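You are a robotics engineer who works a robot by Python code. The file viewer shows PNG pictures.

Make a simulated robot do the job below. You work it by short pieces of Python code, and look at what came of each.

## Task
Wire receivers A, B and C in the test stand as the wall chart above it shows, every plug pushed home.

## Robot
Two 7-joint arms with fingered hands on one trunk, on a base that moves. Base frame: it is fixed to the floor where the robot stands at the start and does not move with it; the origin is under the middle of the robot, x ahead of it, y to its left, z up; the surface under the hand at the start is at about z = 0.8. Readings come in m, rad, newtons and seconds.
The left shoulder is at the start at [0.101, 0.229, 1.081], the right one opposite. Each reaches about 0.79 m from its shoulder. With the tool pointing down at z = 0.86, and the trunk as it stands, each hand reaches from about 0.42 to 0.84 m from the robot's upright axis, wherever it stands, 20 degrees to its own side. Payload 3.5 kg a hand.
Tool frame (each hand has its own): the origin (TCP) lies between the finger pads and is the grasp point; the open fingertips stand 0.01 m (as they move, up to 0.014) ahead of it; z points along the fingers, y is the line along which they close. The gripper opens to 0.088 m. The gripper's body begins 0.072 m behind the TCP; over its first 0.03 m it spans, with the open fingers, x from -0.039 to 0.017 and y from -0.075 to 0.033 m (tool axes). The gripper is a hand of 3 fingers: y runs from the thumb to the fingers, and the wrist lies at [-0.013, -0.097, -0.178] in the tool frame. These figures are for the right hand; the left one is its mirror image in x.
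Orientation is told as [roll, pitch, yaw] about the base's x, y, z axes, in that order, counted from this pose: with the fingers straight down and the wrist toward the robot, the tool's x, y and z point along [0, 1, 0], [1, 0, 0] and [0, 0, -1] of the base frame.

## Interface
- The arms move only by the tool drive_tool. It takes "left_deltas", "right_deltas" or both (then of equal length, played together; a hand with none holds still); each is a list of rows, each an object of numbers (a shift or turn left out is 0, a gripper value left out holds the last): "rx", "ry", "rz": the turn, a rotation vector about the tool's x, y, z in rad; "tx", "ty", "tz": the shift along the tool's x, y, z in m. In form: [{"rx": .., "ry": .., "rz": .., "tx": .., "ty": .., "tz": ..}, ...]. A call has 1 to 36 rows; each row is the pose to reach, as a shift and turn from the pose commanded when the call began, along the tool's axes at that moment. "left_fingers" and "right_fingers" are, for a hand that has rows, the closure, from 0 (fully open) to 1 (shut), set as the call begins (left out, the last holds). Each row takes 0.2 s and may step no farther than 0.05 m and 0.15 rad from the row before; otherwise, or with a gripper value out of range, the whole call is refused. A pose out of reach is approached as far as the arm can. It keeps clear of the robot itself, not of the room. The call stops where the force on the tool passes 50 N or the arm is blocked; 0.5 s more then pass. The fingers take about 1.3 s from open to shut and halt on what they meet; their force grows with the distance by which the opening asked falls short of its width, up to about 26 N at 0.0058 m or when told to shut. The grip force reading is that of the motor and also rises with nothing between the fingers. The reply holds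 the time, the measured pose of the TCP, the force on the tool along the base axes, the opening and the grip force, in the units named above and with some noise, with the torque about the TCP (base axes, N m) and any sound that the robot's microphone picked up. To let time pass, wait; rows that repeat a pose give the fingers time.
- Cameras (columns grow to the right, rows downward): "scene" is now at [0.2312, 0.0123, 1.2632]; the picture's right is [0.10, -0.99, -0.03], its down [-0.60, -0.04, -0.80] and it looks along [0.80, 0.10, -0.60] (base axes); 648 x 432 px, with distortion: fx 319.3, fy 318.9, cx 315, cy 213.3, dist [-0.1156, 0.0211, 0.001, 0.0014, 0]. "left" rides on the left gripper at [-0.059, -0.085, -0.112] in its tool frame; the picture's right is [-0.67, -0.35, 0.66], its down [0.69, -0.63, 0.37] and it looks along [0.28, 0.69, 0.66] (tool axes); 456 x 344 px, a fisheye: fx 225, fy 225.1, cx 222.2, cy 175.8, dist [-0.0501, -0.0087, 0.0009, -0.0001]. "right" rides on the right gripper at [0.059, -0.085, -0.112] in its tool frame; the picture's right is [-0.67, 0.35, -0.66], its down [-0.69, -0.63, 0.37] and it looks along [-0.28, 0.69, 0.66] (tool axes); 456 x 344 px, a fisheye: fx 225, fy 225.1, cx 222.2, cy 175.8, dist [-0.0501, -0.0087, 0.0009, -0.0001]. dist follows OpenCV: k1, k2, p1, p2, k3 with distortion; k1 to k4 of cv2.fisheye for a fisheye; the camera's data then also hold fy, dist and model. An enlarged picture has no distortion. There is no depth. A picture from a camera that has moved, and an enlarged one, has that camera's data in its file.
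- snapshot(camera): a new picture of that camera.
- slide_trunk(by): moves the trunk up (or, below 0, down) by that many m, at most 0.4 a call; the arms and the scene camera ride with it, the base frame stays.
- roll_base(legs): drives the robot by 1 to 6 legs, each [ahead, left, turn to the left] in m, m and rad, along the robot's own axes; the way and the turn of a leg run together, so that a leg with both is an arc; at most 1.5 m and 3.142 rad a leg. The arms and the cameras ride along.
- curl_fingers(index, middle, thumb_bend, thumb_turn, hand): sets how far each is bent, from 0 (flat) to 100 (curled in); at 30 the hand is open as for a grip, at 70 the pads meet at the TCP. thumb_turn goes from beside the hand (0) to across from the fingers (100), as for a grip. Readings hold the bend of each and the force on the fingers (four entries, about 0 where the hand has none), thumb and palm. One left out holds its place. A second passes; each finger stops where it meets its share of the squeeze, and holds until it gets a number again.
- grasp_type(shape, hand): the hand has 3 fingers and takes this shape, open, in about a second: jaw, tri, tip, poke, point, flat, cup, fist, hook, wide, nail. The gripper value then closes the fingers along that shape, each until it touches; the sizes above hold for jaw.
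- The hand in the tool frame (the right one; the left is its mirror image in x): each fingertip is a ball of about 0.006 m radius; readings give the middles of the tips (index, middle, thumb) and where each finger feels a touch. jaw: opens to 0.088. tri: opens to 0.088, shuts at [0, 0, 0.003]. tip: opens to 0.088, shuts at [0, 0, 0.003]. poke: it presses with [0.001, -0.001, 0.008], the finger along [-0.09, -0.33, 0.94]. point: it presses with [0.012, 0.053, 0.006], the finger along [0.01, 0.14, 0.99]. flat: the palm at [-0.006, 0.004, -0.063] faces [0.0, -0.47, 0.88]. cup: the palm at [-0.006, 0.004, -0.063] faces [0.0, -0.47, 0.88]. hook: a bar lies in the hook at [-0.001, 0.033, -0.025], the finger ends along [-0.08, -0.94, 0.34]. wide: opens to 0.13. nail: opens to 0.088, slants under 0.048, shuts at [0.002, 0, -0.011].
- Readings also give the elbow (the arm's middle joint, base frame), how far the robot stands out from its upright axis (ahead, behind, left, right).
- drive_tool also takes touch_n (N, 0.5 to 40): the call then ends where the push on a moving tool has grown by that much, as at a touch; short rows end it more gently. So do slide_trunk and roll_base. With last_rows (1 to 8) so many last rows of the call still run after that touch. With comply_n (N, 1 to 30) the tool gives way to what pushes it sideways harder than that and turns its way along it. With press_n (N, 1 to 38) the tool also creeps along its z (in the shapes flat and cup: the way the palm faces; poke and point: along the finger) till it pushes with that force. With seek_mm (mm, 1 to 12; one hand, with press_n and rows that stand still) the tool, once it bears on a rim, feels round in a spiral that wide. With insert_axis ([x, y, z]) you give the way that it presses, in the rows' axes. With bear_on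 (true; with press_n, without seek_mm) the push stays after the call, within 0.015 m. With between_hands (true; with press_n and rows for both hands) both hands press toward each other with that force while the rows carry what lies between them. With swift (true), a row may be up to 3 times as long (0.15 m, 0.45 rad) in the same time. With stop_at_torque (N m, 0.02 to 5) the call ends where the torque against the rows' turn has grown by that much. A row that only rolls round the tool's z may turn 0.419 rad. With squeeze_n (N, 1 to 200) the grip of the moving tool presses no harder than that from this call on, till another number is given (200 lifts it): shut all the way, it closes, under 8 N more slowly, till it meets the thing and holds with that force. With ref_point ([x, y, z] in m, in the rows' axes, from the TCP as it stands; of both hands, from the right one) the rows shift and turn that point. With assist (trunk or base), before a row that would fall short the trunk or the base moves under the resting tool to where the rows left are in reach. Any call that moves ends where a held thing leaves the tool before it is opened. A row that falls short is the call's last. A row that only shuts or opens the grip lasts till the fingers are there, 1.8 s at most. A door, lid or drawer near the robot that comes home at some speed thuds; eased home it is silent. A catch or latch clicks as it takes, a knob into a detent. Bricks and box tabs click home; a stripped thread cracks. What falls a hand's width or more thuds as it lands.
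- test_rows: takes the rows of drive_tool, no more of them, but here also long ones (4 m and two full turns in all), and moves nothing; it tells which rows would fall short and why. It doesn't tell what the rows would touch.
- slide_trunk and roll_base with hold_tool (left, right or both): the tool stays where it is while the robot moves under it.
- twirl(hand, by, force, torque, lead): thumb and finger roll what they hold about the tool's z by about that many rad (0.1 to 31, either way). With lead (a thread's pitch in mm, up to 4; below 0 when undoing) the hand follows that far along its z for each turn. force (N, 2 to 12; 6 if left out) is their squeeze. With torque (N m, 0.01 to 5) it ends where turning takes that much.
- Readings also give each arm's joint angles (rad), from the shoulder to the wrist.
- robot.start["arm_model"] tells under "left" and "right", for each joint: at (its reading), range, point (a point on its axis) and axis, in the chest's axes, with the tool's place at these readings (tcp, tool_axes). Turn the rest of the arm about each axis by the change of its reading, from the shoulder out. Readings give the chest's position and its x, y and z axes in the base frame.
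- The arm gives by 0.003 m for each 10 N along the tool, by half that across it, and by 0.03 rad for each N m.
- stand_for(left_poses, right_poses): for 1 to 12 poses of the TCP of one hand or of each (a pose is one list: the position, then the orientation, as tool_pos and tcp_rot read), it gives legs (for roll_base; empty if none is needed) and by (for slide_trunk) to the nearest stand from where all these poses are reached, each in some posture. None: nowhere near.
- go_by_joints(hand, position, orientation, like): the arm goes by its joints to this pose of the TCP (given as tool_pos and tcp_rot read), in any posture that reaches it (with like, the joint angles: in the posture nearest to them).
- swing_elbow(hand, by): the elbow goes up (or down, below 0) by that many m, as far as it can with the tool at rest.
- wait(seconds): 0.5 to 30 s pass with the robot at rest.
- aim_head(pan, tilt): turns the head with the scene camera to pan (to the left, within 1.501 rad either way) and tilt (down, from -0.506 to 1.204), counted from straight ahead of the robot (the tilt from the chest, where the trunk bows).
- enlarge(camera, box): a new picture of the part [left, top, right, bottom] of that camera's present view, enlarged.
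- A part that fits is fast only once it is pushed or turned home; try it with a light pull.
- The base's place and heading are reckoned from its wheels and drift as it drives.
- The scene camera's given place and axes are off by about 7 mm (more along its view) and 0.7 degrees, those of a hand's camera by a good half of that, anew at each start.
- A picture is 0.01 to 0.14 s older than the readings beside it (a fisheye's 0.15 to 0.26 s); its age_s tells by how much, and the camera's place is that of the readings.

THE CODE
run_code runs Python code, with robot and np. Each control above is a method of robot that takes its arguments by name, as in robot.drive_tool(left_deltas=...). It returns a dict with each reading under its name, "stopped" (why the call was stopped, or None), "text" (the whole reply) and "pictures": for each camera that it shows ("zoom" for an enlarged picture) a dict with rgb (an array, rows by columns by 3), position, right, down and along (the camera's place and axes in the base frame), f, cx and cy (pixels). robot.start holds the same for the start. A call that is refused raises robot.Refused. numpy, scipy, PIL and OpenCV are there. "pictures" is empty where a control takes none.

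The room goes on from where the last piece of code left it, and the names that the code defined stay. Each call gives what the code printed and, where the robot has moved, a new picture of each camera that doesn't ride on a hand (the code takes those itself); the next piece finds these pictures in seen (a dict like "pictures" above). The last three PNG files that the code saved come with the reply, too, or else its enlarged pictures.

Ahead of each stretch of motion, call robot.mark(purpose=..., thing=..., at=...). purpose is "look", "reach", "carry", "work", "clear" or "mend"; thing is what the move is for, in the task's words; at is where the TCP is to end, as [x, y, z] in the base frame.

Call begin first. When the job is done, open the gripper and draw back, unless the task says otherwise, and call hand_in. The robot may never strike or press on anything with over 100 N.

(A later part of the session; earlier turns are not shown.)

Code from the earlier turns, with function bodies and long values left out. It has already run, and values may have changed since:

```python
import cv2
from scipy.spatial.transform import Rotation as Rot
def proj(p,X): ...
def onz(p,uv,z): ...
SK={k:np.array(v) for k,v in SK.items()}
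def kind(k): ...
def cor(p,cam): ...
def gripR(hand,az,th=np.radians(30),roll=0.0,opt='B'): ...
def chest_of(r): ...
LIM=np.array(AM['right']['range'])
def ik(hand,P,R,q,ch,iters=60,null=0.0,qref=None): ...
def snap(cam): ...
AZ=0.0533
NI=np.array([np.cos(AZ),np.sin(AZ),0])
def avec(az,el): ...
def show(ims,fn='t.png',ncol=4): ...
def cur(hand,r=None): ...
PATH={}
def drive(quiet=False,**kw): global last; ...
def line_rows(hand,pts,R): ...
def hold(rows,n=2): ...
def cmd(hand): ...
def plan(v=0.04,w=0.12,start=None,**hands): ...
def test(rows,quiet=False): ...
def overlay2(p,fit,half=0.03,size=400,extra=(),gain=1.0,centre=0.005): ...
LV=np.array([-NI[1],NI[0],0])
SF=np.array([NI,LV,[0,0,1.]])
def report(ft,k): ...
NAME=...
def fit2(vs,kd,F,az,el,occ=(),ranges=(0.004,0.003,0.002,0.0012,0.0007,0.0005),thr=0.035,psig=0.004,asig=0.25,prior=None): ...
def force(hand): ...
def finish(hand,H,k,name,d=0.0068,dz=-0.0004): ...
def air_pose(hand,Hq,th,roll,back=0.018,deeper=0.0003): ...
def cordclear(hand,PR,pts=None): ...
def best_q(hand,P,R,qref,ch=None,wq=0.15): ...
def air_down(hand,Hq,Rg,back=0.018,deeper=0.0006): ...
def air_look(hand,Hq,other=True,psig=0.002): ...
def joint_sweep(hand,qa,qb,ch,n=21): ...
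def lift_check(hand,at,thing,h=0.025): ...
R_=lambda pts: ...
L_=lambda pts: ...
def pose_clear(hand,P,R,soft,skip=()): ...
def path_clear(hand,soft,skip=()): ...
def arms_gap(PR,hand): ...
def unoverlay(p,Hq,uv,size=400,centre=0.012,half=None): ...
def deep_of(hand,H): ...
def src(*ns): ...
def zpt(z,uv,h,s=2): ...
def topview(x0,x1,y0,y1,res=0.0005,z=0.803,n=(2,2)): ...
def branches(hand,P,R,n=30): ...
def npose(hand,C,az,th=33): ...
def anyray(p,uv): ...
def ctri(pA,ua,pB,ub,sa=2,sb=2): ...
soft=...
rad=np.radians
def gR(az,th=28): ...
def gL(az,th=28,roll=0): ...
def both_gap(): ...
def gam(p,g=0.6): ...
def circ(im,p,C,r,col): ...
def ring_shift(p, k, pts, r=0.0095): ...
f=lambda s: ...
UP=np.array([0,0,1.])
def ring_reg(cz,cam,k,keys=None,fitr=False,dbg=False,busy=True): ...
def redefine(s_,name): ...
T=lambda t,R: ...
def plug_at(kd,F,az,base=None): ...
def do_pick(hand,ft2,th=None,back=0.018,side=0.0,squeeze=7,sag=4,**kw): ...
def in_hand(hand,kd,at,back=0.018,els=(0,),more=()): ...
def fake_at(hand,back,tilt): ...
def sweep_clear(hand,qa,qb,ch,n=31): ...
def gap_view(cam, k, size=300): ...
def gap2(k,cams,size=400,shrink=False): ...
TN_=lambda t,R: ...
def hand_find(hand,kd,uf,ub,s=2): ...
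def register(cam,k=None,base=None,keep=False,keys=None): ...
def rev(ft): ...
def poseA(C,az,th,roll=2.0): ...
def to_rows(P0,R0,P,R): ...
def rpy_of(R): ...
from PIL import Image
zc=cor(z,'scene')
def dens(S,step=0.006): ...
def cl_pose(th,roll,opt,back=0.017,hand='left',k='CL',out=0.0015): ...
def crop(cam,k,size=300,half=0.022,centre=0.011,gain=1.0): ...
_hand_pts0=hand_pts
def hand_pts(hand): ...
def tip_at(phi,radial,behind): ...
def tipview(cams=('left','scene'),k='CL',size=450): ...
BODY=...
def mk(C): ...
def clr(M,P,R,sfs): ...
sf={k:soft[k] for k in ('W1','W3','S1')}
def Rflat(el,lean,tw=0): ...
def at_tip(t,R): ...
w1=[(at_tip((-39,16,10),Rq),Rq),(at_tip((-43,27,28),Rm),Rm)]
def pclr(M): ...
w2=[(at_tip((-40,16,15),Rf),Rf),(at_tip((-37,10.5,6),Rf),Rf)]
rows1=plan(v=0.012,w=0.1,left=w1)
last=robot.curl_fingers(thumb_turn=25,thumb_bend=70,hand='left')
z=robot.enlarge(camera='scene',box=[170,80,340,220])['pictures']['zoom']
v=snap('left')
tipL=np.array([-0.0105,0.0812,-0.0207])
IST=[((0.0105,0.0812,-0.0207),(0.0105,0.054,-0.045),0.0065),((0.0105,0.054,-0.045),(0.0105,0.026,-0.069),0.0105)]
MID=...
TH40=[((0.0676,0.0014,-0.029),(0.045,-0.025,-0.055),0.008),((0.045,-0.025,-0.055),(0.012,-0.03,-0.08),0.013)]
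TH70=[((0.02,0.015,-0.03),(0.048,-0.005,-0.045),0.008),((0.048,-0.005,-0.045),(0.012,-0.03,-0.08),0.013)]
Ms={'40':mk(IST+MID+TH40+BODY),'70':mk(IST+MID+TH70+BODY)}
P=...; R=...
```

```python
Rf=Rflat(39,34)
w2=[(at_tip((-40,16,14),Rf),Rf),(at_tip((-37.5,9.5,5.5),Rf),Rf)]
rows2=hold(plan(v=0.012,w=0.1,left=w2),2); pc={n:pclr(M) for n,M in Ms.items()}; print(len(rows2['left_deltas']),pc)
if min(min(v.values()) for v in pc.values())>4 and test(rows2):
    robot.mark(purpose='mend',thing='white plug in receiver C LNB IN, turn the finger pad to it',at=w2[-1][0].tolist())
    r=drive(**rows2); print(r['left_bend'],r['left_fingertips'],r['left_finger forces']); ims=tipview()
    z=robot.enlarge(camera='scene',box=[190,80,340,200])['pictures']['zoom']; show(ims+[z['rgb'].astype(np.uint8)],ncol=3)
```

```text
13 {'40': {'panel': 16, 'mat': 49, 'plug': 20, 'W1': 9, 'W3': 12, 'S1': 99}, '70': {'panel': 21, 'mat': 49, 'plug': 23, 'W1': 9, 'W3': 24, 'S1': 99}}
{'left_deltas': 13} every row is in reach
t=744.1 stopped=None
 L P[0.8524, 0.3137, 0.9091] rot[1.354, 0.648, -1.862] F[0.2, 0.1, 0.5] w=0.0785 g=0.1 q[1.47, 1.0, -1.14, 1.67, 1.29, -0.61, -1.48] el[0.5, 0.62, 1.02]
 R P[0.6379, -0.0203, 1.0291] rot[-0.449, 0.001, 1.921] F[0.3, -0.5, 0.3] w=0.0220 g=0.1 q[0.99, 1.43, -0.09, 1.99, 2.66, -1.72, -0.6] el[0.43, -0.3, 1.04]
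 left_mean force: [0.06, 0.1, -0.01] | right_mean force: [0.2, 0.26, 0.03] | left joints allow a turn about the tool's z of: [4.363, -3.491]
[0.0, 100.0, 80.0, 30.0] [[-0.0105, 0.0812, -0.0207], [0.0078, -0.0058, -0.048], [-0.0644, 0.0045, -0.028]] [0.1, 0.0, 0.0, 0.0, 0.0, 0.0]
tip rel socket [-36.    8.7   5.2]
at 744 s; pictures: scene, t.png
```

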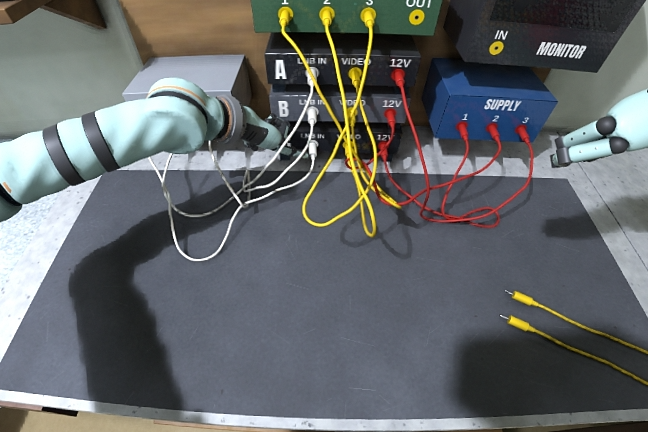

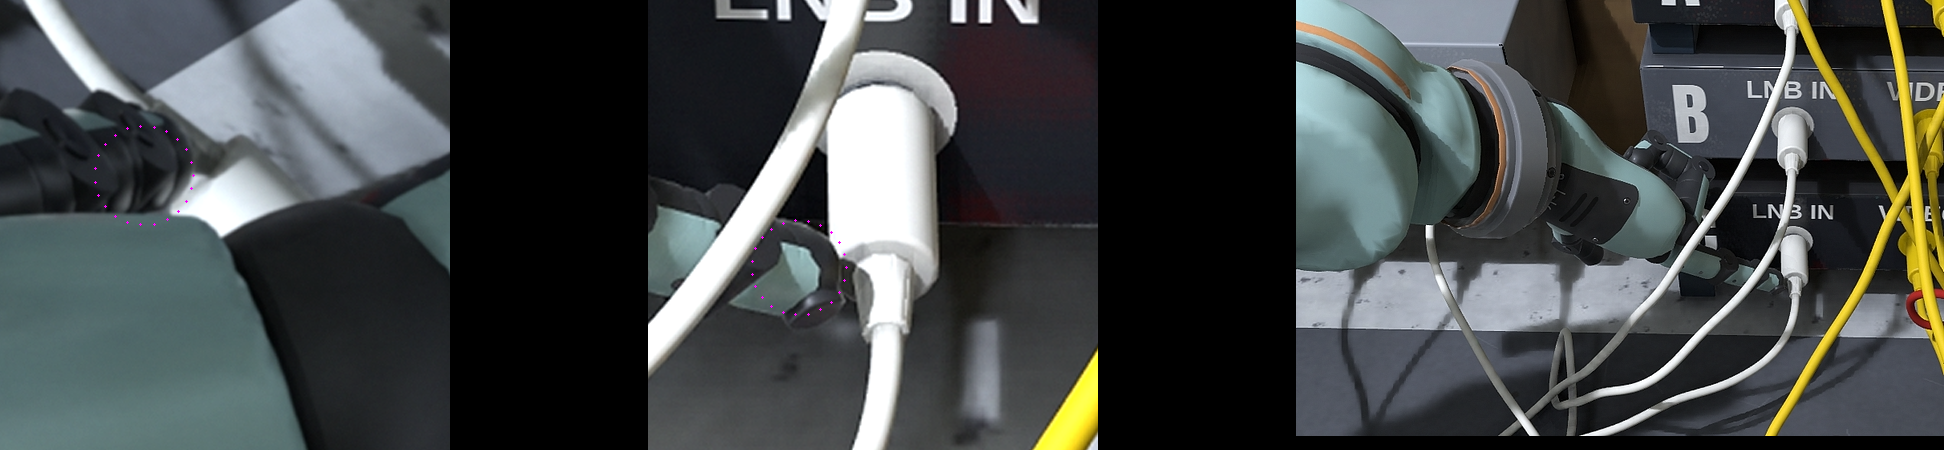

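```python
P0,R0=cur('left'); t0=SF@(P0+R0@np.array(last['left_fingertips'][0])-SK['CL'])
way=[np.array([-0.0358,0.0072,0.0046]),np.array([-0.0345,0.0062,0.0042])]; e=np.array([-0.0250,0.0058,0.0040]); way+=[way[1]+(e-way[1])*(i+1)/7 for i in range(7)]
pts=[P0+SF.T@(w-t0) for w in way]
robot.mark(purpose='work',thing='press the plug home in '+NAME['CL'],at=pts[-1].tolist())
r=drive(quiet=True,left_deltas=line_rows('left',pts+[pts[-1]]*2,R0),touch_n=16)
print(r['stopped'],'F',np.round(force('left'),1),r['left_finger forces'],r.get('left_touch'),r['left_fingertips'][0],r.get('heard'),np.round(SF@(cur('left')[0]-P0)*1e3,1))
show(tipview())
```

```text
None F [-1.7  1.   0.8] [2.9, 0.0, 0.0, 0.0, 0.0, 0.0] [[-0.0108, 0.0854, -0.0207], None, None] [-0.0112, 0.0826, -0.0224] None [ 9.2 -2.7 -0.4]
tip rel socket [-29.    6.1   3.5]
at 747 s; pictures: scene, t.png
```

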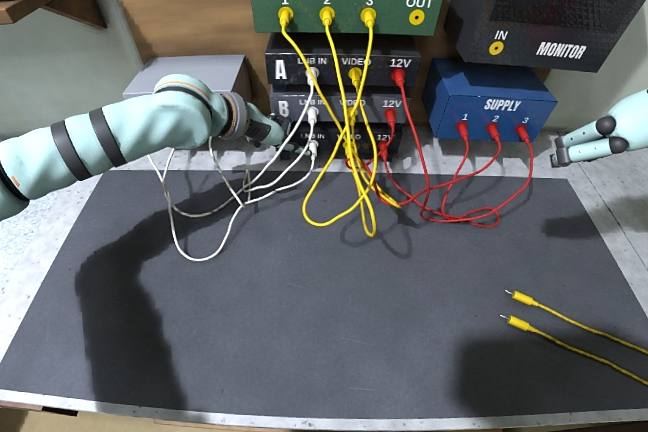

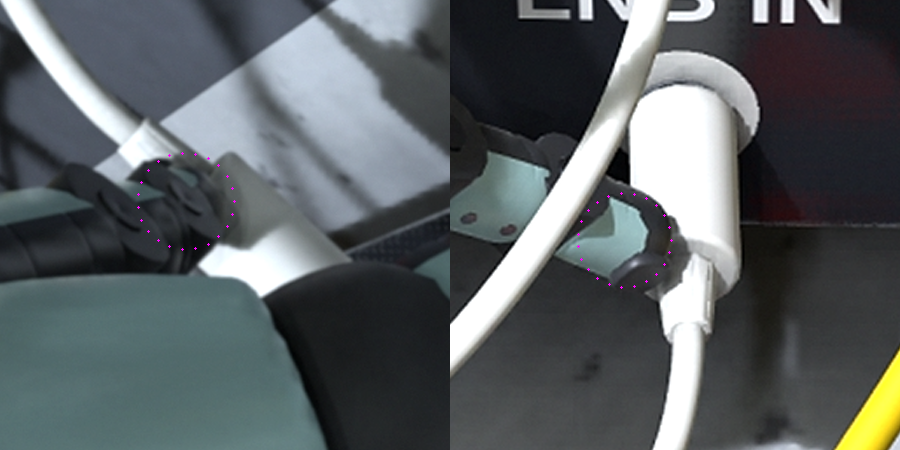

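```python
def push_tip(d,dlean=0,n=5,limit=16):
    Pc,Rc=cmd('left'); T=Pc+Rc@tipL; dd=LV*np.cos(rad(39))+UP*np.sin(rad(39)); ax=np.cross(dd,-NI); Ps=[];Rs=[]
    for i in range(n):
        f=(i+1)/n; R=Rot.from_rotvec(ax*rad(dlean)*f).as_matrix()@Rc; Ps.append(T+SF.T@(np.array(d)/1e3)*f-R@tipL); Rs.append(R)
    print('clear',{k:round(v*1e3) for k,v in clr(Ms['70'],Ps[-1],Rs[-1],sf).items() if v<0.03})
    robot.mark(purpose='work',thing='press the plug home in '+NAME['CL'],at=Ps[-1].tolist())
    r=drive(quiet=True,left_deltas=to_rows(Pc,Rc,Ps+[Ps[-1]]*2,Rs+[Rs[-1]]*2),**({'touch_n':limit} if limit else {}))
    print(r['stopped'],'F',np.round(force('left'),1),r['left_finger forces'],r.get('left_touch'),r['left_fingertips'][0],r.get('heard'))
push_tip((6,0,0),dlean=2.5)
show(tipview())
```

```text
clear {'panel': 6, 'plug': 20, 'W1': 21, 'W3': 25}
None F [-2.2  1.7  1.1] [3.8, 0.1, 0.0, 0.1, 0.0, 0.0] [[-0.0122, 0.0878, -0.0227], None, None] [-0.0115, 0.083, -0.0232] None
tip rel socket [-24.4   6.    4. ]
at 749 s; pictures: scene, t.png
```

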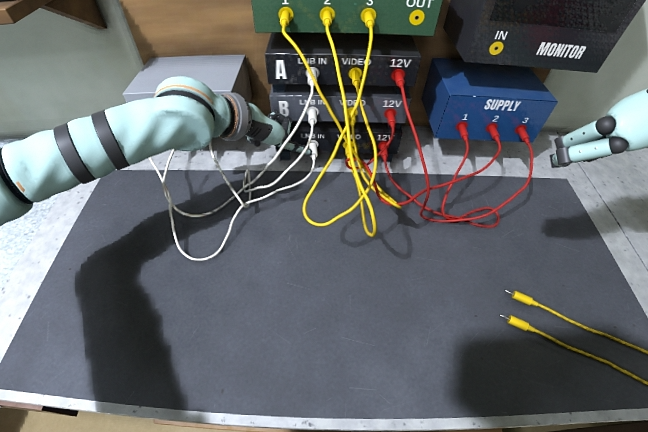

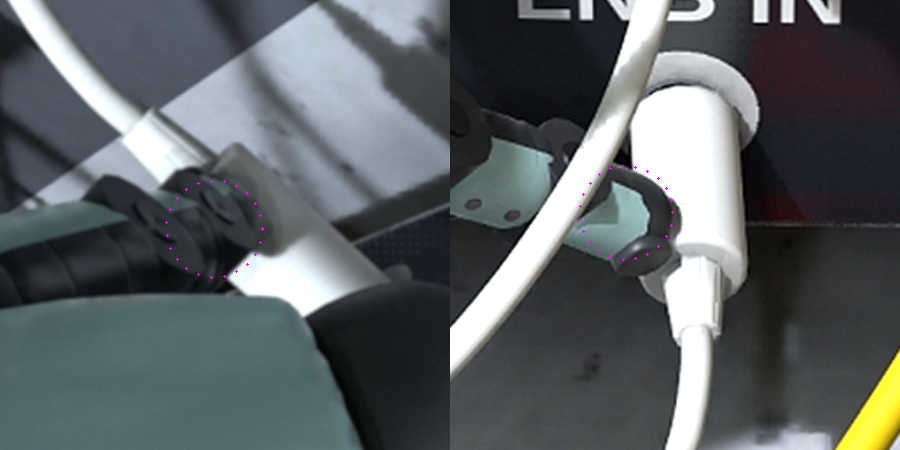

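```python
def onplane(p,uv,off=0.0):
    o,d=anyray(p,np.array(uv,float)); t=((SK['BL']+NI*off-o)@NI)/(d@NI); return o+d*t
for n,u in dict(A_tl=(457,30),A_bl=(470,165),C_tl=(500,368),C_bl=(505,455),D_tr=(313,190),D_br=(355,383)).items():
    print(n,np.round(SF@(onplane(zc,np.array(u)/2,0.001)-SK['CL'])*1e3))
ztop=onplane(zc,np.array((313,190))/2)[2]; print('dish back',np.round(SF@(onz(zc,np.array((367,32))/2,ztop)-SK['CL'])*1e3))
zs=cor(robot.enlarge(camera='scene',box=[220,0,340,80])['pictures']['zoom'],'scene'); Image.fromarray(zs['rgb'].astype(np.uint8)).save('a.png')
print(LIM)
```

```text
A_tl [  1.  68. 169.]
A_bl [  1.  70. 120.]
C_tl [ 1. 68. 30.]
C_bl [  1.  70. -18.]
D_tr [  1. 130. 109.]
D_br [  1. 131.  21.]
dish back [124. 130. 110.]
[[-1.1519  2.9671]
 [-0.4014  2.5656]
 [-2.5656  2.5656]
 [ 0.0349  2.5133]
 [-2.8623  2.8623]
 [-2.8623  2.8623]
 [-3.002   3.002 ]]
at 749 s; pictures: a.png
```

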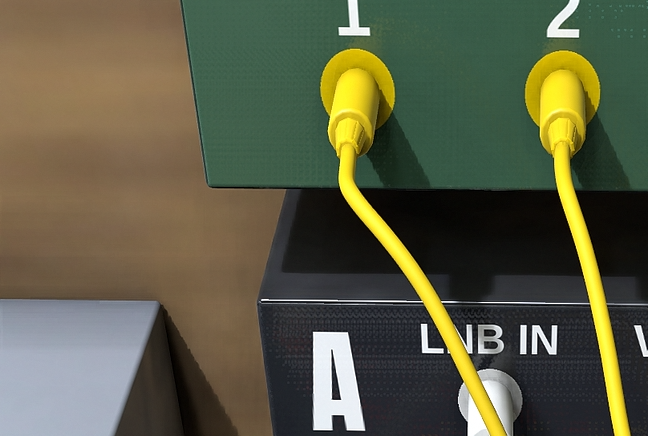

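```python
BOX=[((0,-200,-50),(124,70,170)),((0,-200,195),(124,76,300)),((0,130,18),(124,330,110)),((124,-900,-60),(300,900,900))]
def boxd(X):
    Y=(X-SK['CL'])@SF.T*1e3; out=[]
    for lo,hi in BOX:
        q=np.maximum(np.array(lo)-Y,Y-np.array(hi)); out.append(np.linalg.norm(np.maximum(q,0),axis=1)+np.minimum(q.max(1),0))
    return np.min(out,0)/1e3
def clr2(M,P,R,sfs,det=False):
    HP,r=M; X=P+HP@R.T; D={'box':boxd(X)-r,'mat':X[:,2]-r-0.8}
    D['plug']=np.min([np.linalg.norm(SK[k]-NI*np.clip((SK[k]-X)@NI,0,0.036)[:,None]-X,axis=1)-r-0.007 for k in ('BL','AL','D3','D2','CV','BV','S1')],0)
    for n_,S in sfs.items(): D[n_]=(np.linalg.norm(X[:,None]-S[None],axis=2)-r[:,None]-0.002).min(1)
    return {k:((round(v.min()*1e3),np.round(HP[v.argmin()]*1e3).astype(int).tolist()) if det else v.min()) for k,v in D.items()}
MN=_hand_pts0('left'); cN=np.array([-0.0022,-0.0005,-0.011]); res=[]
for opt,rolls in (('A',range(-100,-30,5)),('B',range(-70,0,5))):
  for th in range(10,55,4):
    for roll in rolls:
      for tw in (-10,0,10):
        R=gripR('left',AZ,rad(th),rad(roll),opt); R=R@Rot.from_rotvec([0,0,rad(tw)]).as_matrix()
        P=SK['CL']-NI*0.021-R@cN; c=clr2(MN,P,R,sf); c2=clr2(MN,P+NI*0.006,R,sf); c={k:min(c[k],c2[k]) for k in c}
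        hard=min(c['box'],c['mat'],c['plug']); res.append((round(min(hard,min(c['W1'],c['W3'])+0.004)*1e3,1),opt,th,roll,tw,{k:round(v*1e3) for k,v in c.items() if v<0.025}))
res.sort(key=lambda t:-t[0])
for x in res[:14]: print(x)
print([x for x in res if x[4]==0][:5])
```

```text
(np.float64(5.7), 'A', 26, -75, 0, {'box': 6, 'mat': 7, 'plug': 14, 'W1': 2, 'W3': 24})
(np.float64(4.5), 'A', 10, -80, 0, {'box': 5, 'mat': 5, 'plug': 16, 'W3': 24})
(np.float64(4.5), 'A', 14, -80, 0, {'box': 6, 'mat': 4, 'plug': 16, 'W1': 23})
(np.float64(4.4), 'A', 18, -80, 0, {'box': 6, 'mat': 4, 'plug': 16, 'W1': 16})
(np.float64(4.3), 'A', 22, -80, 0, {'box': 6, 'mat': 4, 'plug': 16, 'W1': 9})
(np.float64(4.2), 'A', 26, -80, 0, {'box': 7, 'mat': 4, 'plug': 16, 'W1': 3})
(np.float64(3.8), 'A', 22, -75, 0, {'box': 4, 'mat': 8, 'plug': 14, 'W1': 9, 'W3': 24})
(np.float64(3.3), 'A', 22, -80, 10, {'box': 3, 'mat': 4, 'plug': 16, 'W1': 1, 'W3': 24})
(np.float64(2.7), 'A', 18, -80, 10, {'box': 3, 'mat': 5, 'plug': 16, 'W1': 8, 'W3': 24})
(np.float64(2.5), 'A', 18, -75, 0, {'box': 2, 'mat': 8, 'plug': 14, 'W1': 15, 'W3': 25})
(np.float64(2.2), 'A', 18, -85, 10, {'box': 3, 'mat': 2, 'plug': 16, 'W1': 7, 'W3': 17})
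(np.float64(2.1), 'A', 14, -85, 10, {'box': 2, 'mat': 2, 'plug': 16, 'W1': 14, 'W3': 13})
(np.float64(2.1), 'A', 14, -80, 10, {'box': 2, 'mat': 5, 'plug': 16, 'W1': 14, 'W3': 25})
(np.float64(2.1), 'A', 22, -85, 10, {'box': 3, 'mat': 2, 'plug': 16, 'W1': 1, 'W3': 21})
[(np.float64(5.7), 'A', 26, -75, 0, {'box': 6, 'mat': 7, 'plug': 14, 'W1': 2, 'W3': 24}), (np.float64(4.5), 'A', 10, -80, 0, {'box': 5, 'mat': 5, 'plug': 16, 'W3': 24}), (np.float64(4.5), 'A', 14, -80, 0, {'box': 6, 'mat': 4, 'plug': 16, 'W1': 23}), (np.float64(4.4), 'A', 18, -80, 0, {'box': 6, 'mat': 4, 'plug': 16, 'W1': 16}), (np.float64(4.3), 'A', 22, -80, 0, {'box': 6, 'mat': 4, 'plug': 16, 'W1': 9})]
at 749 s; pictures: none, as the robot has not moved
```

```python
def two(y,z,xs=0.0085):
    return [((xs,y,z),(0.010,(y+0.026)/2+0.003,(z-0.069)/2-0.002),0.0065),((0.010,(y+0.026)/2+0.003,(z-0.069)/2-0.002),(0.0105,0.026,-0.069),0.0105),
            ((-xs,y,z),(-0.010,(y+0.029)/2+0.003,(z-0.068)/2-0.002),0.0065),((-0.010,(y+0.029)/2+0.003,(z-0.068)/2-0.002),(-0.008,0.029,-0.068),0.0105)]
print(last['left_fingertips'],last['left_bend'])
M2=mk(two(0.063,-0.005)+TH40+BODY); mid2=np.array([0.0,0.063,-0.005]); res=[]
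for el in range(25,60,4):
  for lean in range(10,36,3):
    R=Rflat(el,lean); P=SK['CL']-NI*0.039-R@mid2; c=clr2(M2,P,R,sf); c2=clr2(M2,P+NI*0.016,R,sf); c={k:min(c[k],c2[k]) for k in c}
    res.append((round(min(c['box'],c['mat'],c['plug'],min(c['W1'],c['W3'])+0.003)*1e3,1),el,lean,{k:round(v*1e3) for k,v in c.items() if v<0.025}))
res.sort(key=lambda t:-t[0])
for x in res[:8]: print(x)
el,lean=res[0][1:3]; R=Rflat(el,lean); P=SK['CL']-NI*0.023-R@mid2; print(clr2(M2,P,R,sf,True)); P=SK['CL']-NI*0.039-R@mid2; print(clr2(M2,P,R,sf,True))
```

```text
[[-0.0115, 0.083, -0.0232], [0.0078, -0.0058, -0.048], [-0.0656, 0.0055, -0.0279]] [0.0, 100.0, 80.0, 30.0]
(np.float64(3.4), 29, 22, {'box': 16, 'mat': 15, 'plug': 6, 'W1': 0, 'W3': 3})
(np.float64(3.1), 41, 22, {'box': 8, 'plug': 7, 'W1': 0, 'W3': 10})
(np.float64(2.9), 41, 19, {'box': 3, 'plug': 5, 'W1': 4, 'W3': 10})
(np.float64(2.9), 45, 22, {'box': 5, 'plug': 16, 'W1': 0, 'W3': 8})
(np.float64(2.7), 49, 22, {'box': 4, 'plug': 25, 'W1': 0, 'W3': 6})
(np.float64(1.5), 29, 19, {'box': 12, 'mat': 15, 'plug': 1, 'W1': 4, 'W3': 3})
(np.float64(1.1), 25, 22, {'box': 16, 'mat': 9, 'plug': 8, 'W1': 0, 'W3': -2})
(np.float64(1.0), 37, 22, {'box': 10, 'plug': 1, 'W1': 0, 'W3': 5})
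{'box': (16, [-4, -32, -50]), 'mat': (15, [-68, 1, -29]), 'plug': (6, [-62, -92, -118]), 'W1': (10, [-62, -92, -118]), 'W3': (3, [-37, -82, -125]), 'S1': (116, [10, 49, -39])}
{'box': (27, [-4, -32, -50]), 'mat': (15, [-68, 1, -29]), 'plug': (16, [-62, -92, -118]), 'W1': (0, [0, 15, -75]), 'W3': (10, [-37, -82, -125]), 'S1': (108, [10, 49, -39])}
at 749 s; pictures: none, as the robot has not moved
```

```python
SW=[((-0.008,-0.006,-0.045),(-0.009,-0.002,-0.012),0.007),((-0.009,-0.002,-0.012),(-0.009,0.008,0.003),0.007),((-0.009,0.008,0.003),(-0.009,0.03,0.006),0.007),((-0.009,0.03,0.006),(-0.009,0.05,0.003),0.007)]
MS=mk(two(0.063,-0.005)+IST+SW+TH40+BODY); res=[]; Pc,Rc=cmd('left')
for el in (40,44,48):
  for lean in (22,26,30,34):
    R=Rflat(el,lean); d=LV*np.cos(rad(el))+UP*np.sin(rad(el))
    for s in (0.02,0.03,0.04,0.05,0.06):
      for b in (0.02,0.025,0.03,0.035,0.04,0.045):
        P=SK['CL']-NI*b+d*s-R@mid2; c=clr2(MS,P,R,sf)
        cl=(np.linalg.norm(SK['CL']-NI*np.clip((SK['CL']-(P+MS[0]@R.T))@NI,0,0.04)[:,None]-(P+MS[0]@R.T),axis=1)-MS[1]-0.007).min(); c['CL']=cl
        res.append((round((min(c['box'],c['mat'],c['plug'],cl,min(c['W1'],c['W3'])+0.003,0.012)-0.03*s)*1e3,1),el,lean,s,b,{k:round(v*1e3) for k,v in c.items() if v<0.025}))
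res.sort(key=lambda t:-t[0])
for x in res[:8]: print(x)
```

```text
(10.2, 40, 30, 0.06, 0.045, {'box': 14, 'plug': 16, 'W1': 12, 'W3': 9})
(np.float64(10.2), 40, 34, 0.06, 0.04, {'box': 12, 'plug': 17, 'W1': 14, 'W3': 10})
(10.2, 44, 30, 0.06, 0.045, {'box': 12, 'plug': 19, 'W1': 12, 'W3': 16})
(10.2, 48, 30, 0.06, 0.045, {'box': 12, 'plug': 22, 'W1': 11, 'W3': 21})
(np.float64(10.1), 40, 34, 0.06, 0.045, {'box': 17, 'plug': 20, 'W1': 9, 'W3': 9})
(np.float64(10.0), 44, 34, 0.06, 0.045, {'box': 16, 'plug': 21, 'W1': 9, 'W3': 16})
(np.float64(9.7), 48, 34, 0.06, 0.045, {'box': 16, 'plug': 24, 'W1': 8, 'W3': 21})
(np.float64(9.6), 40, 30, 0.05, 0.045, {'box': 12, 'plug': 19, 'W1': 8, 'W3': 11})
at 749 s; pictures: scene
```

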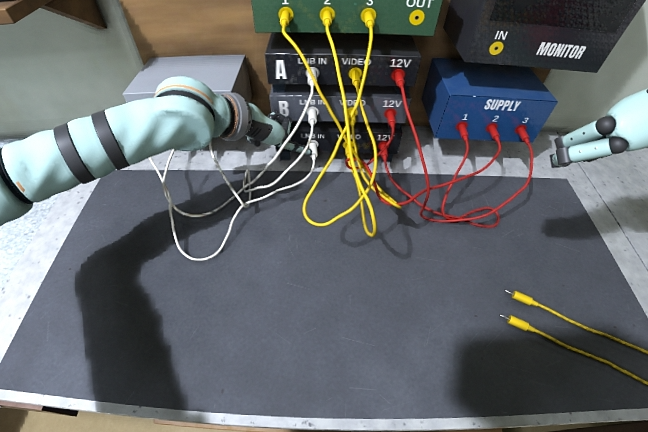

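```python
Ru=Rflat(44,30); d44=LV*np.cos(rad(44))+UP*np.sin(rad(44)); Pu=SK['CL']-NI*0.045+d44*0.055-Ru@mid2
Pc,Rc=cmd('left'); print(np.round(SF@(Pu-Pc)*1e3))
rows=plan(v=0.015,w=0.1,left=[(Pc+d44*0.010-NI*0.001,Rc),(Pu,Ru)])
Mc=mk(IST+MID+TH40+BODY); out={}
for P,R in zip(*PATH['left']):
    for k,v in clr2(Mc,P,R,sf).items(): out[k]=min(out.get(k,9),round(v*1e3))
print(out)
if min(out.values())>3 and test(rows):
    robot.mark(purpose='mend',thing='white plug in receiver C LNB IN, set two fingers to it',at=Pu.tolist())
    r=drive(**rows)
    last=robot.curl_fingers(index=18,middle=18,hand='left'); print(last['left_bend'],last['left_fingertips'],last['left_finger forces'])
    z=robot.enlarge(camera='scene',box=[190,70,340,190])
```

```text
[-38.  23.  18.]
{'box': 8, 'mat': 9, 'plug': 9, 'W1': 9, 'W3': 9, 'S1': 9}
{'left_deltas': 6} every row is in reach
t=750.4 stopped=None
 L P[0.8259, 0.3339, 0.9269] rot[1.257, 0.717, -1.977] F[0.5, -0.2, -0.4] w=0.0791 g=0.0 q[1.54, 1.11, -1.18, 1.76, 1.52, -0.71, -1.59] el[0.49, 0.64, 1.05]
 R P[0.638, -0.0202, 1.029] rot[-0.449, 0.001, 1.921] F[-0.4, 0.7, 0.3] w=0.0220 g=0.1 q[0.99, 1.43, -0.09, 1.98, 2.66, -1.72, -0.6] el[0.43, -0.3, 1.04]
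 left joints allow a turn about the tool's z of: [4.189, -2.443]
[18.0, 76.0, 78.0, 30.0] [[-0.0073, 0.0631, -0.0055], [0.0086, 0.0091, -0.0166], [-0.065, 0.0045, -0.0281]] [0.0, 0.0, 0.0, 0.0, 0.0, 0.0]
at 752 s; pictures: scene, 6963_zoom.png
```

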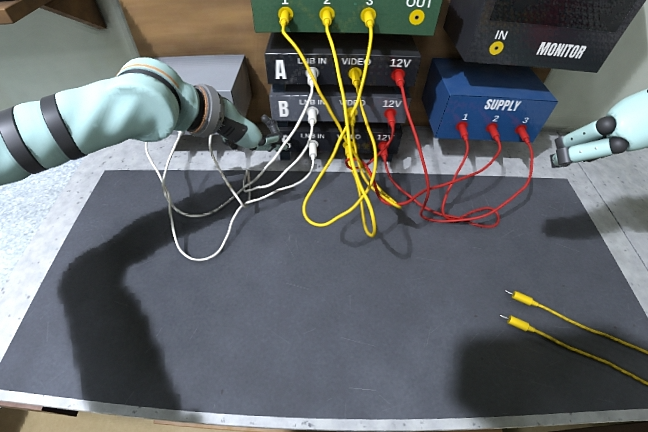

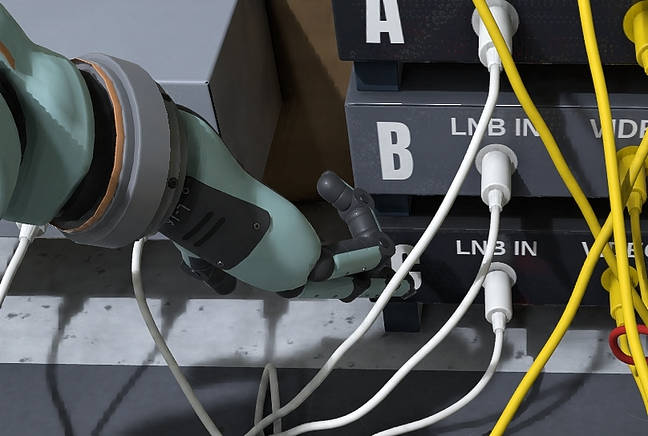

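```python
last=robot.wait(seconds=2.0); print(last['left_bend'],last['left_fingertips'],last['left_finger forces'])
def plug_now(k,cams,sh=-0.002,size=400):
    kd=kind(k); vs=[]
    for cam in cams:
        cz=ring_reg(register(cam,k),cam,k,keys=[k]); b=cz(SK[k],raw=True); L=np.linalg.norm(SK[k]-np.array(b['position']))
        vs.append(cz(SK[k]-NI*0.015,max(0.035*b['f']/L,54 if cam=='scene' else 30)))
    def prior(x):
        a=avec(x[3],x[4]); s=((SK[k]-x[:3])@NI)/(a@NI)+0.003; return np.r_[(SF@(x[:3]+a*s-SK[k]))[1:]/0.0003,(x[3]-AZ)/0.15,(x[4]-0.04)/0.06]
    H=fit2(vs,kd,SK[k]+NI*sh,AZ+0.06,0.04,occ=(),prior=prior,psig=0.003,asig=0.15,ranges=(0.003,0.002,0.0012,0.0007)); report(H,k)
    H['ims']=[overlay2(p,H,size=size,half=0.03,centre=0.015,gain=1.0 if kd=='W' else 1.3) for p in vs]; return H
v=snap('left'); Hc=plug_now('CL',['scene']); show(Hc['ims']+[v['rgb'].astype(np.uint8)])
```

```text
[18.0, 22.0, 76.0, 25.0] [[-0.0073, 0.0631, -0.0055], [0.0097, 0.0615, 0.001], [-0.0651, 0.0055, -0.0274]] [0.2, 0.1, 0.0, 0.0, 0.0, 0.0]
shoulder [-2.2  -0.25 -0.31] tip [6.77 0.19 0.21] yaw,pitch [2.8 3.3] [61] 0.93 sd [0.42 0.06 0.28] [0.2 0.9]
at 754 s; pictures: scene, t.png
```

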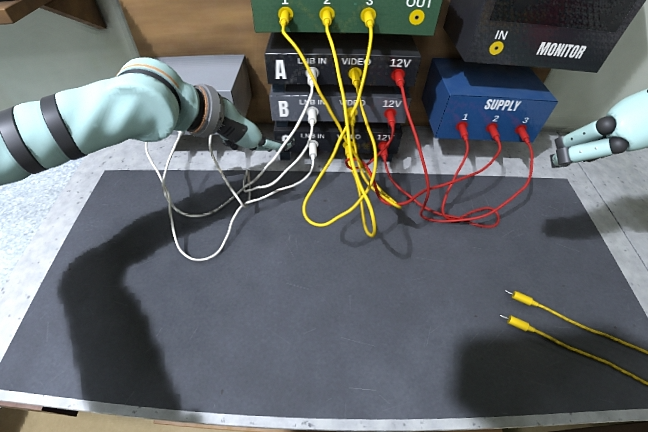

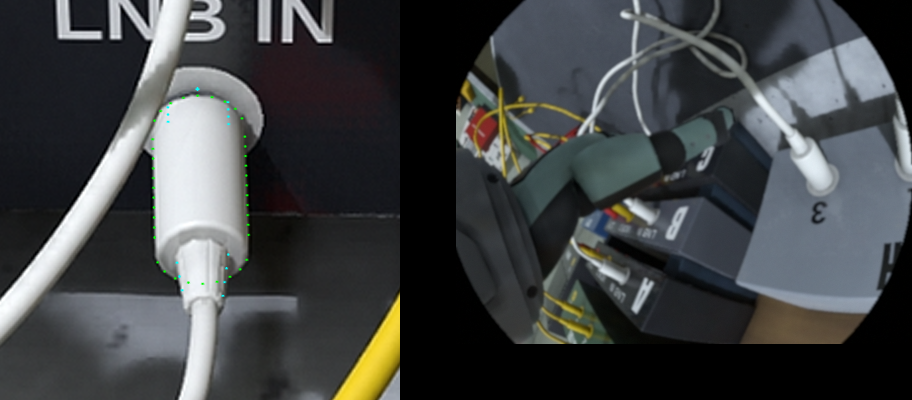

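```python
mid2=np.array([0.0013,0.0640,-0.0035]); M2=mk(two(0.064,-0.004)+TH40+BODY)
Rs_=Rflat(44,20); C=SK['CL']+SF.T@np.array([-0.041,-0.0012,-0.0018]); Ps_=C-Rs_@mid2
rows=hold(plan(v=0.01,w=0.08,left=[(Ps_+d44*0.02+NI*0.001,Rflat(44,22)),(Ps_,Rs_)]),2); out={}
for P,R in zip(*PATH['left']):
    for k,v in clr2(M2,P,R,sf).items(): out[k]=min(out.get(k,999),round(v*1e3))
print(out)
def tips2(size=600):
    P,R=cur('left'); Ts=P+np.array(last['left_fingertips'])[:2]@R.T; k='CL'; cam='scene'
    cz=ring_reg(register(cam,k),cam,k,keys=[k]); b=cz(SK[k],raw=True); L=np.linalg.norm(SK[k]-np.array(b['position'])); C=SK[k]-NI*0.024
    p=cz(C,44); u=proj(p,np.array([C]))[0]; h=0.032*p['f']/L; s=size/(2*h)
    M=np.float32([[s,0,-(u[0]-h)*s],[0,s,-(u[1]-h)*s]]); im=cv2.warpAffine(np.clip(p['rgb']*1.2,0,255).astype(np.uint8),M,(size,size),flags=cv2.INTER_CUBIC)
    for T in Ts:
        ut=proj(p,np.array([T]))[0]; c=((ut[0]-u[0]+h)*s,(ut[1]-u[1]+h)*s); rr=0.0055*p['f']/np.linalg.norm(T-np.array(p['position']))*s
        for t in np.linspace(0,6.28,24): cv2.circle(im,(int(c[0]+rr*np.cos(t)),int(c[1]+rr*np.sin(t))),1,(255,0,255),-1)
    print('tips rel socket',np.round((Ts-SK[k])@SF.T*1e3,1).tolist(),last['left_finger forces'],last.get('left_touch')); return im
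if min(out['box'],out['plug'])>5 and test(rows):
    robot.mark(purpose='mend',thing='white plug in receiver C LNB IN, set two fingers to it',at=Ps_.tolist())
    r=drive(**rows); print(r['left_bend'],r['left_fingertips']); z=robot.enlarge(camera='scene',box=[190,70,340,190])['pictures']['zoom']; show([tips2(),z['rgb'].astype(np.uint8)])
```

```text
{'box': 20, 'mat': 35, 'plug': 19, 'W1': 0, 'W3': 9, 'S1': 91}
{'left_deltas': 11} every row is in reach
t=756.5 stopped=None
 L P[0.8427, 0.2922, 0.8847] rot[1.129, 0.652, -2.179] F[-0.9, -0.9, 0.4] w=0.0707 g=0.0 q[1.53, 0.93, -1.17, 1.53, 1.81, -0.77, -1.9] el[0.52, 0.6, 1.03]
 R P[0.638, -0.0202, 1.029] rot[-0.449, -0.001, 1.921] F[1.2, -0.5, -0.3] w=0.0220 g=0.2 q[0.99, 1.43, -0.09, 1.99, 2.66, -1.72, -0.6] el[0.42, -0.3, 1.04]
 left_mean force: [-0.18, 0.88, 0.22] | right_mean force: [0.07, -0.12, -0.14] | left joints allow a turn about the tool's z of: [4.189, -2.793]
[17.0, 18.0, 76.0, 25.0] [[-0.0066, 0.0649, -0.0058], [0.0089, 0.0675, -0.0003], [-0.0651, 0.0055, -0.0274]]
tips rel socket [[-41.8, 3.7, -7.7], [-38.3, -10.6, -0.0]] [0.1, 0.0, 0.1, 0.0, 0.0, 0.0] None
at 757 s; pictures: scene, t.png
```

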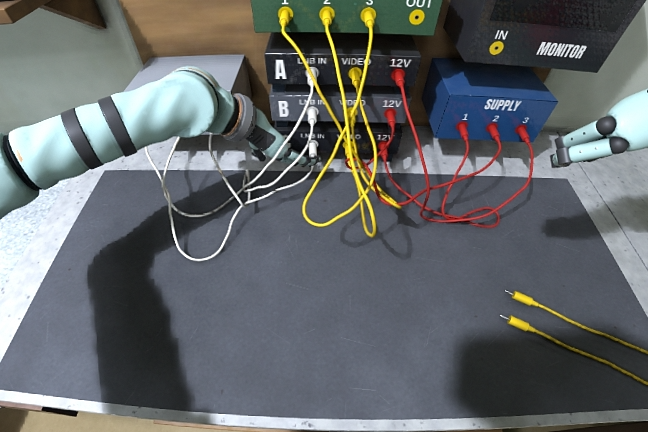

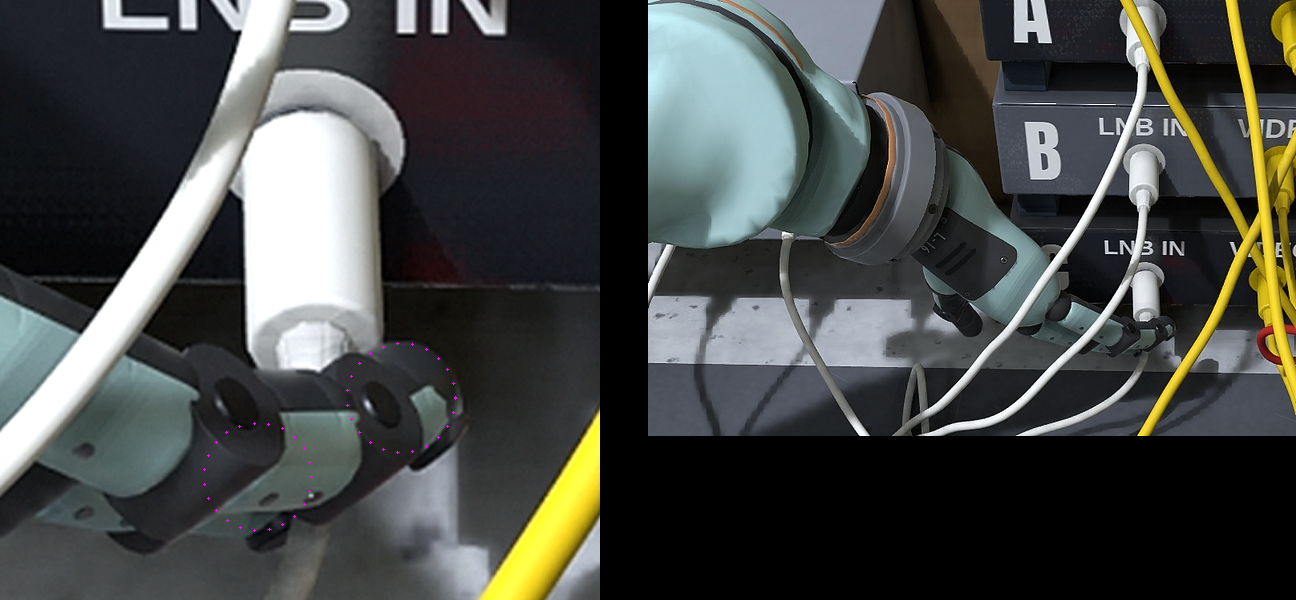

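```python
robot.mark(purpose='work',thing='press the plug home in '+NAME['CL'],at=(cur('left')[0]+NI*0.014).tolist())
last=robot.curl_fingers(index=21,hand='left'); print(last['left_bend'],last['left_fingertips'])
Pc,Rc=cmd('left'); P0,R0=cur('left'); mid2=np.array(last['left_fingertips'])[:2].mean(0); m0=SF@(P0+R0@mid2-SK['CL']); print(np.round((P0+np.array(last['left_fingertips'])[:2]@R0.T-SK['CL'])@SF.T*1e3,1))
way=[np.array([-0.037,-0.0015,-0.0018]),np.array([-0.0345,-0.0010,-0.0013]),np.array([-0.0325,-0.0006,-0.0010])]; e=np.array([-0.0255,0.0003,0.0]); way+=[way[2]+(e-way[2])*(i+1)/5 for i in range(5)]
Ps=[];Rs=[]
for i,w in enumerate(way):
    R=Rot.from_rotvec(np.cross(d44,-NI)*rad(2)*(i+1)/len(way)).as_matrix()@R0; Ps.append(SK['CL']+SF.T@w-R@mid2); Rs.append(R)
print({k:round(v*1e3) for k,v in clr2(M2,Ps[-1],Rs[-1],sf).items()})
r=drive(quiet=True,left_deltas=line_rows('left',Ps+[Ps[-1]]*2,Rs+[Rs[-1]]*2),touch_n=17)
print(r['stopped'],'F',np.round(force('left'),1),r['left_fingertips'],r.get('heard'))
show([tips2()])
```

```text
[24.0, 18.0, 76.0, 25.0] [[-0.006, 0.0561, -0.0011], [0.0089, 0.0675, -0.0003], [-0.0651, 0.0055, -0.0274]]
[[-33.4   7.4  -3.5]
 [-38.2 -10.4   0.1]]
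{'box': 13, 'mat': 36, 'plug': 17, 'W1': 9, 'W3': 17, 'S1': 90}
None F [-4.3  0.7 -0.4] [[-0.0056, 0.0595, -0.0014], [0.0089, 0.0675, -0.0003], [-0.0651, 0.0055, -0.0274]] None
tips rel socket [[-27.8, 8.2, -4.0], [-30.5, -7.3, 1.1]] [4.6, 0.8, 0.0, 0.1, 0.0, 0.0] [[-0.004, 0.0585, 0.0011], [0.0054, 0.0653, 0.0009], None]
at 760 s; pictures: scene, t.png
```

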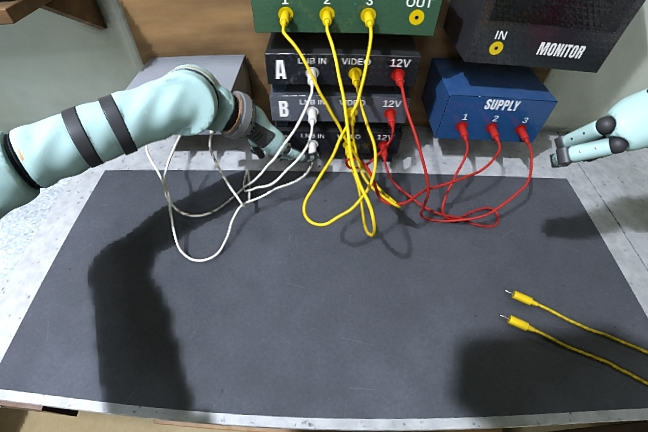

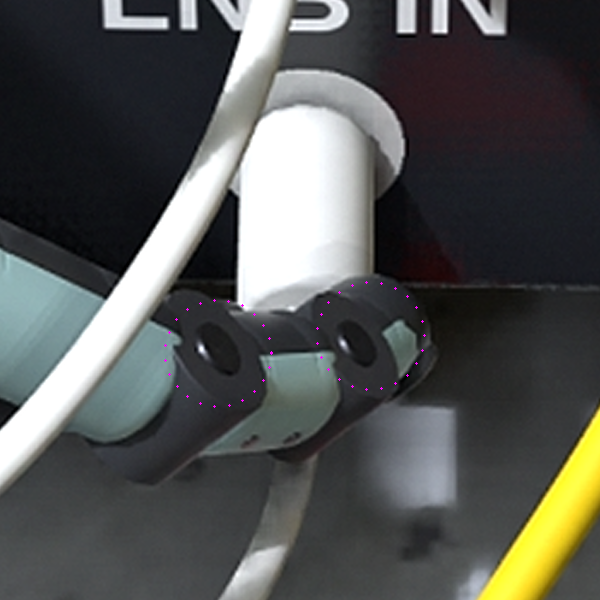

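```python
def push2(d,dlean=0,n=4,limit=13):
    Pc,Rc=cmd('left'); T=Pc+Rc@mid2; ax=np.cross(d44,-NI); Ps=[];Rs=[]
    for i in range(n):
        f=(i+1)/n; R=Rot.from_rotvec(ax*rad(dlean)*f).as_matrix()@Rc; Ps.append(T+SF.T@(np.array(d)/1e3)*f-R@mid2); Rs.append(R)
    print('clear',{k:round(v*1e3) for k,v in clr2(M2,Ps[-1],Rs[-1],sf).items() if v<0.03})
    robot.mark(purpose='work',thing='press the plug home in '+NAME['CL'],at=Ps[-1].tolist())
    r=drive(quiet=True,left_deltas=to_rows(Pc,Rc,Ps+[Ps[-1]]*2,Rs+[Rs[-1]]*2),**({'touch_n':limit} if limit else {}))
    print(r['stopped'],'F',np.round(force('left'),1),r['left_fingertips'],r.get('heard'))
push2((5,0.3,0.4),dlean=1); show([tips2()])
```

```text
clear {'box': 12, 'plug': 18, 'W1': 11, 'W3': 19}
None F [-9.2  2.5 -0.7] [[-0.0042, 0.0572, -0.0014], [0.0118, 0.0665, 0.0], [-0.0651, 0.0055, -0.0274]] None
tips rel socket [[-24.8, 10.8, -0.8], [-27.8, -6.7, 4.5]] [8.3, 3.6, 0.0, 0.0, 0.1, 0.0] [[-0.0009, 0.0611, 0.0], [0.0088, 0.0662, 0.0016], None]
at 762 s; pictures: scene, t.png
```

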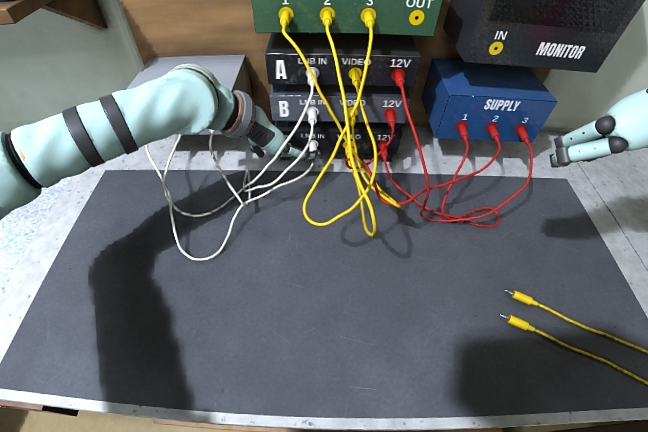

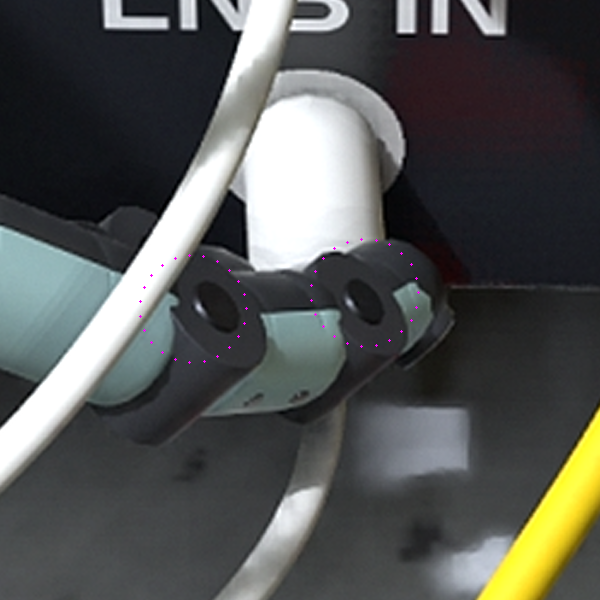

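```python
push2((5.5,1.0,-2.4),dlean=0.5,n=5,limit=9); show([tips2()])
```

```text
clear {'box': 8, 'plug': 14, 'W1': 16, 'W3': 17}
None F [-4.2  2.   1.8] [[-0.0072, 0.0645, -0.0054], [0.0145, 0.0642, 0.0008], [-0.0651, 0.0055, -0.0274]] None
tips rel socket [[-22.2, 5.8, -6.8], [-16.6, -11.1, 7.1]] [1.5, 2.3, 0.1, 0.1, 0.1, 0.1] [[-0.0023, 0.0648, -0.0038], [0.011, 0.065, -0.0013], None]
at 764 s; pictures: scene, t.png
```

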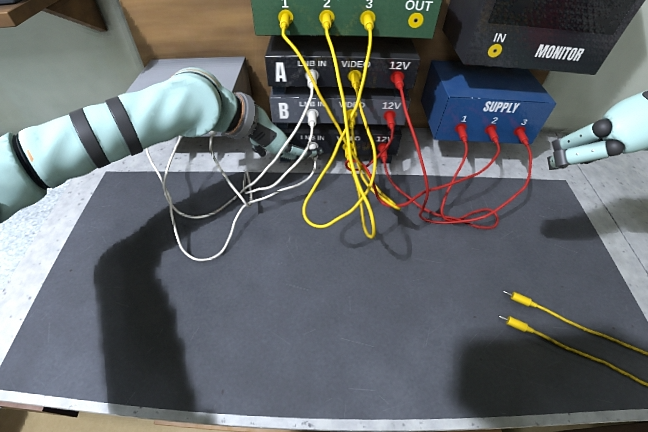

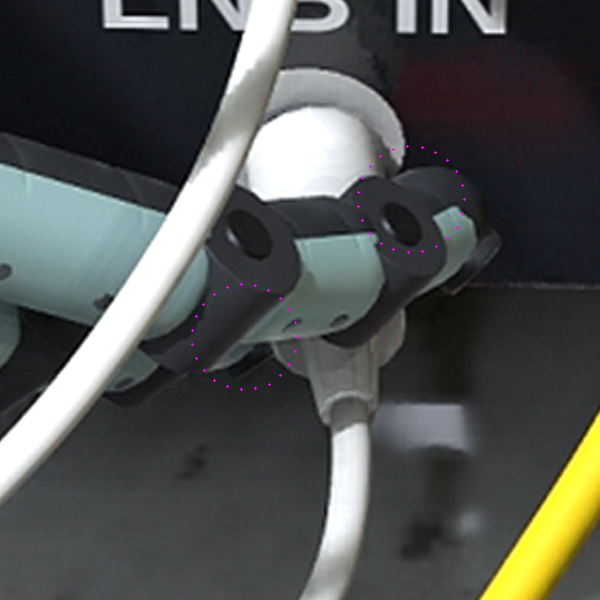

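```python
res=[]; ch=chest_of(last); qn=np.array(last['left_joint angles'])
for back in (0.021,0.032):
  res=[]
  for th in range(2,40,3):
    for roll in range(-90,-50,3):
        R=gripR('left',AZ,rad(th),rad(roll),'A')
        P=SK['CL']-NI*back-R@cN; c=clr2(MN,P,R,sf); c2=clr2(MN,P+NI*0.006,R,sf); c={k:min(c[k],c2[k]) for k in c}
        hard=min(c['box'],c['mat'],c['plug']); res.append((round(min(hard,min(c['W1'],c['W3'])+0.004)*1e3,1),th,roll,{k:round(v*1e3) for k,v in c.items() if v<0.025}))
  res.sort(key=lambda t:-t[0]); print('back',back)
  for x in res[:6]: print(x)
  th,roll=res[0][1:3]; R=gripR('left',AZ,rad(th),rad(roll),'A'); P=SK['CL']-NI*(back-0.006)-R@cN; print(clr2(MN,P,R,sf,True))
  print('cam',np.round(SF@(P+R@np.array([-0.062,-0.092,-0.118])-SK['CL'])*1e3),'wrist',np.round(SF@(P+R@np.array([0.013,-0.097,-0.178])-SK['CL'])*1e3))
  print(branches('left',P,R)); q,e,Jp=ik('left',P,R,qn,ch,80,null=0.002); print(np.round(q,2),e,'turn',np.degrees(Rot.from_matrix(R@cur('left')[1].T).magnitude()))
```

```text
back 0.021
(np.float64(5.8), 14, -78, {'box': 6, 'mat': 6, 'plug': 15, 'W1': 23})
(np.float64(5.7), 17, -78, {'box': 6, 'mat': 6, 'plug': 15, 'W1': 18})
(np.float64(5.7), 26, -75, {'box': 6, 'mat': 7, 'plug': 14, 'W1': 2, 'W3': 24})
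(np.float64(5.6), 20, -78, {'box': 6, 'mat': 6, 'plug': 15, 'W1': 13})
(np.float64(5.6), 23, -78, {'box': 7, 'mat': 6, 'plug': 15, 'W1': 7, 'W3': 25})
(np.float64(5.5), 26, -78, {'box': 7, 'mat': 5, 'plug': 15, 'W1': 2, 'W3': 25})
{'box': (6, [-3, -38, -16]), 'mat': (6, [-6, 42, -40]), 'plug': (15, [-3, -37, -27]), 'W1': (27, [10, -60, -130]), 'W3': (29, [-3, -37, -27]), 'S1': (87, [13, -97, -178])}
cam [ 17.  97. 114.] wrist [-70. 135. 127.]
{'-p': (0.47, [1.69, 0.77, -1.52, 1.2, 2.39, -0.83, 2.5], [0.55, 0.55, 1.05]), '+n': (1.11, [1.47, 0.71, -1.09, 1.2, -1.67, 1.09, -1.03], [0.54, 0.55, 0.99]), '-n': (0.14, [2.13, 0.58, -2.43, 1.19, -2.55, -0.66, 1.63], [0.55, 0.47, 1.14]), '+p': (0.19, [2.11, 0.61, -2.37, 1.19, 0.15, 0.64, -1.78], [0.55, 0.48, 1.14])}
[ 1.01  0.34 -0.26  1.38  1.72 -2.04 -3.  ] 0.13618719969021015 turn 84.33639883484115
back 0.032
(np.float64(6.5), 23, -75, {'box': 7, 'mat': 8, 'plug': 14, 'W1': 3, 'W3': 22})
(np.float64(5.8), 14, -78, {'box': 7, 'mat': 6, 'plug': 15, 'W1': 17, 'W3': 23})
(np.float64(5.7), 17, -78, {'box': 8, 'mat': 6, 'plug': 15, 'W1': 12, 'W3': 23})
(np.float64(5.6), 20, -78, {'box': 10, 'mat': 6, 'plug': 15, 'W1': 8, 'W3': 23})
(np.float64(5.6), 23, -78, {'box': 13, 'mat': 6, 'plug': 15, 'W1': 3, 'W3': 23})
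(np.float64(4.9), 11, -78, {'box': 5, 'mat': 6, 'plug': 15, 'W1': 21, 'W3': 23})
{'box': (7, [-62, -92, -118]), 'mat': (8, [-6, 42, -40]), 'plug': (14, [-3, -37, -27]), 'W1': (5, [10, -60, -130]), 'W3': (23, [-3, -37, -27]), 'S1': (78, [13, -97, -178])}
cam [-13.  94. 120.] wrist [-105.  118.  131.]
{'+n': (1.11, [1.58, 0.81, -1.33, 1.41, -1.73, 0.86, -0.57], [0.54, 0.57, 1.03]), '+p': (0.12, [2.22, 0.6, -2.44, 1.39, 0.34, 0.35, -1.68], [0.55, 0.47, 1.17]), '-p': (0.37, [1.97, 0.78, -1.97, 1.4, 2.4, -0.43, 2.63], [0.55, 0.53, 1.12]), '-n': (0.02, [2.26, 0.54, -2.55, 1.39, -2.33, -0.4, 1.45], [0.55, 0.45, 1.18])}
[ 2.22  0.6  -2.45  1.39  0.36  0.35 -1.69] 2.2884315547941197e-05 turn 80.11240666017127
at 764 s; pictures: none, as the robot has not moved
```

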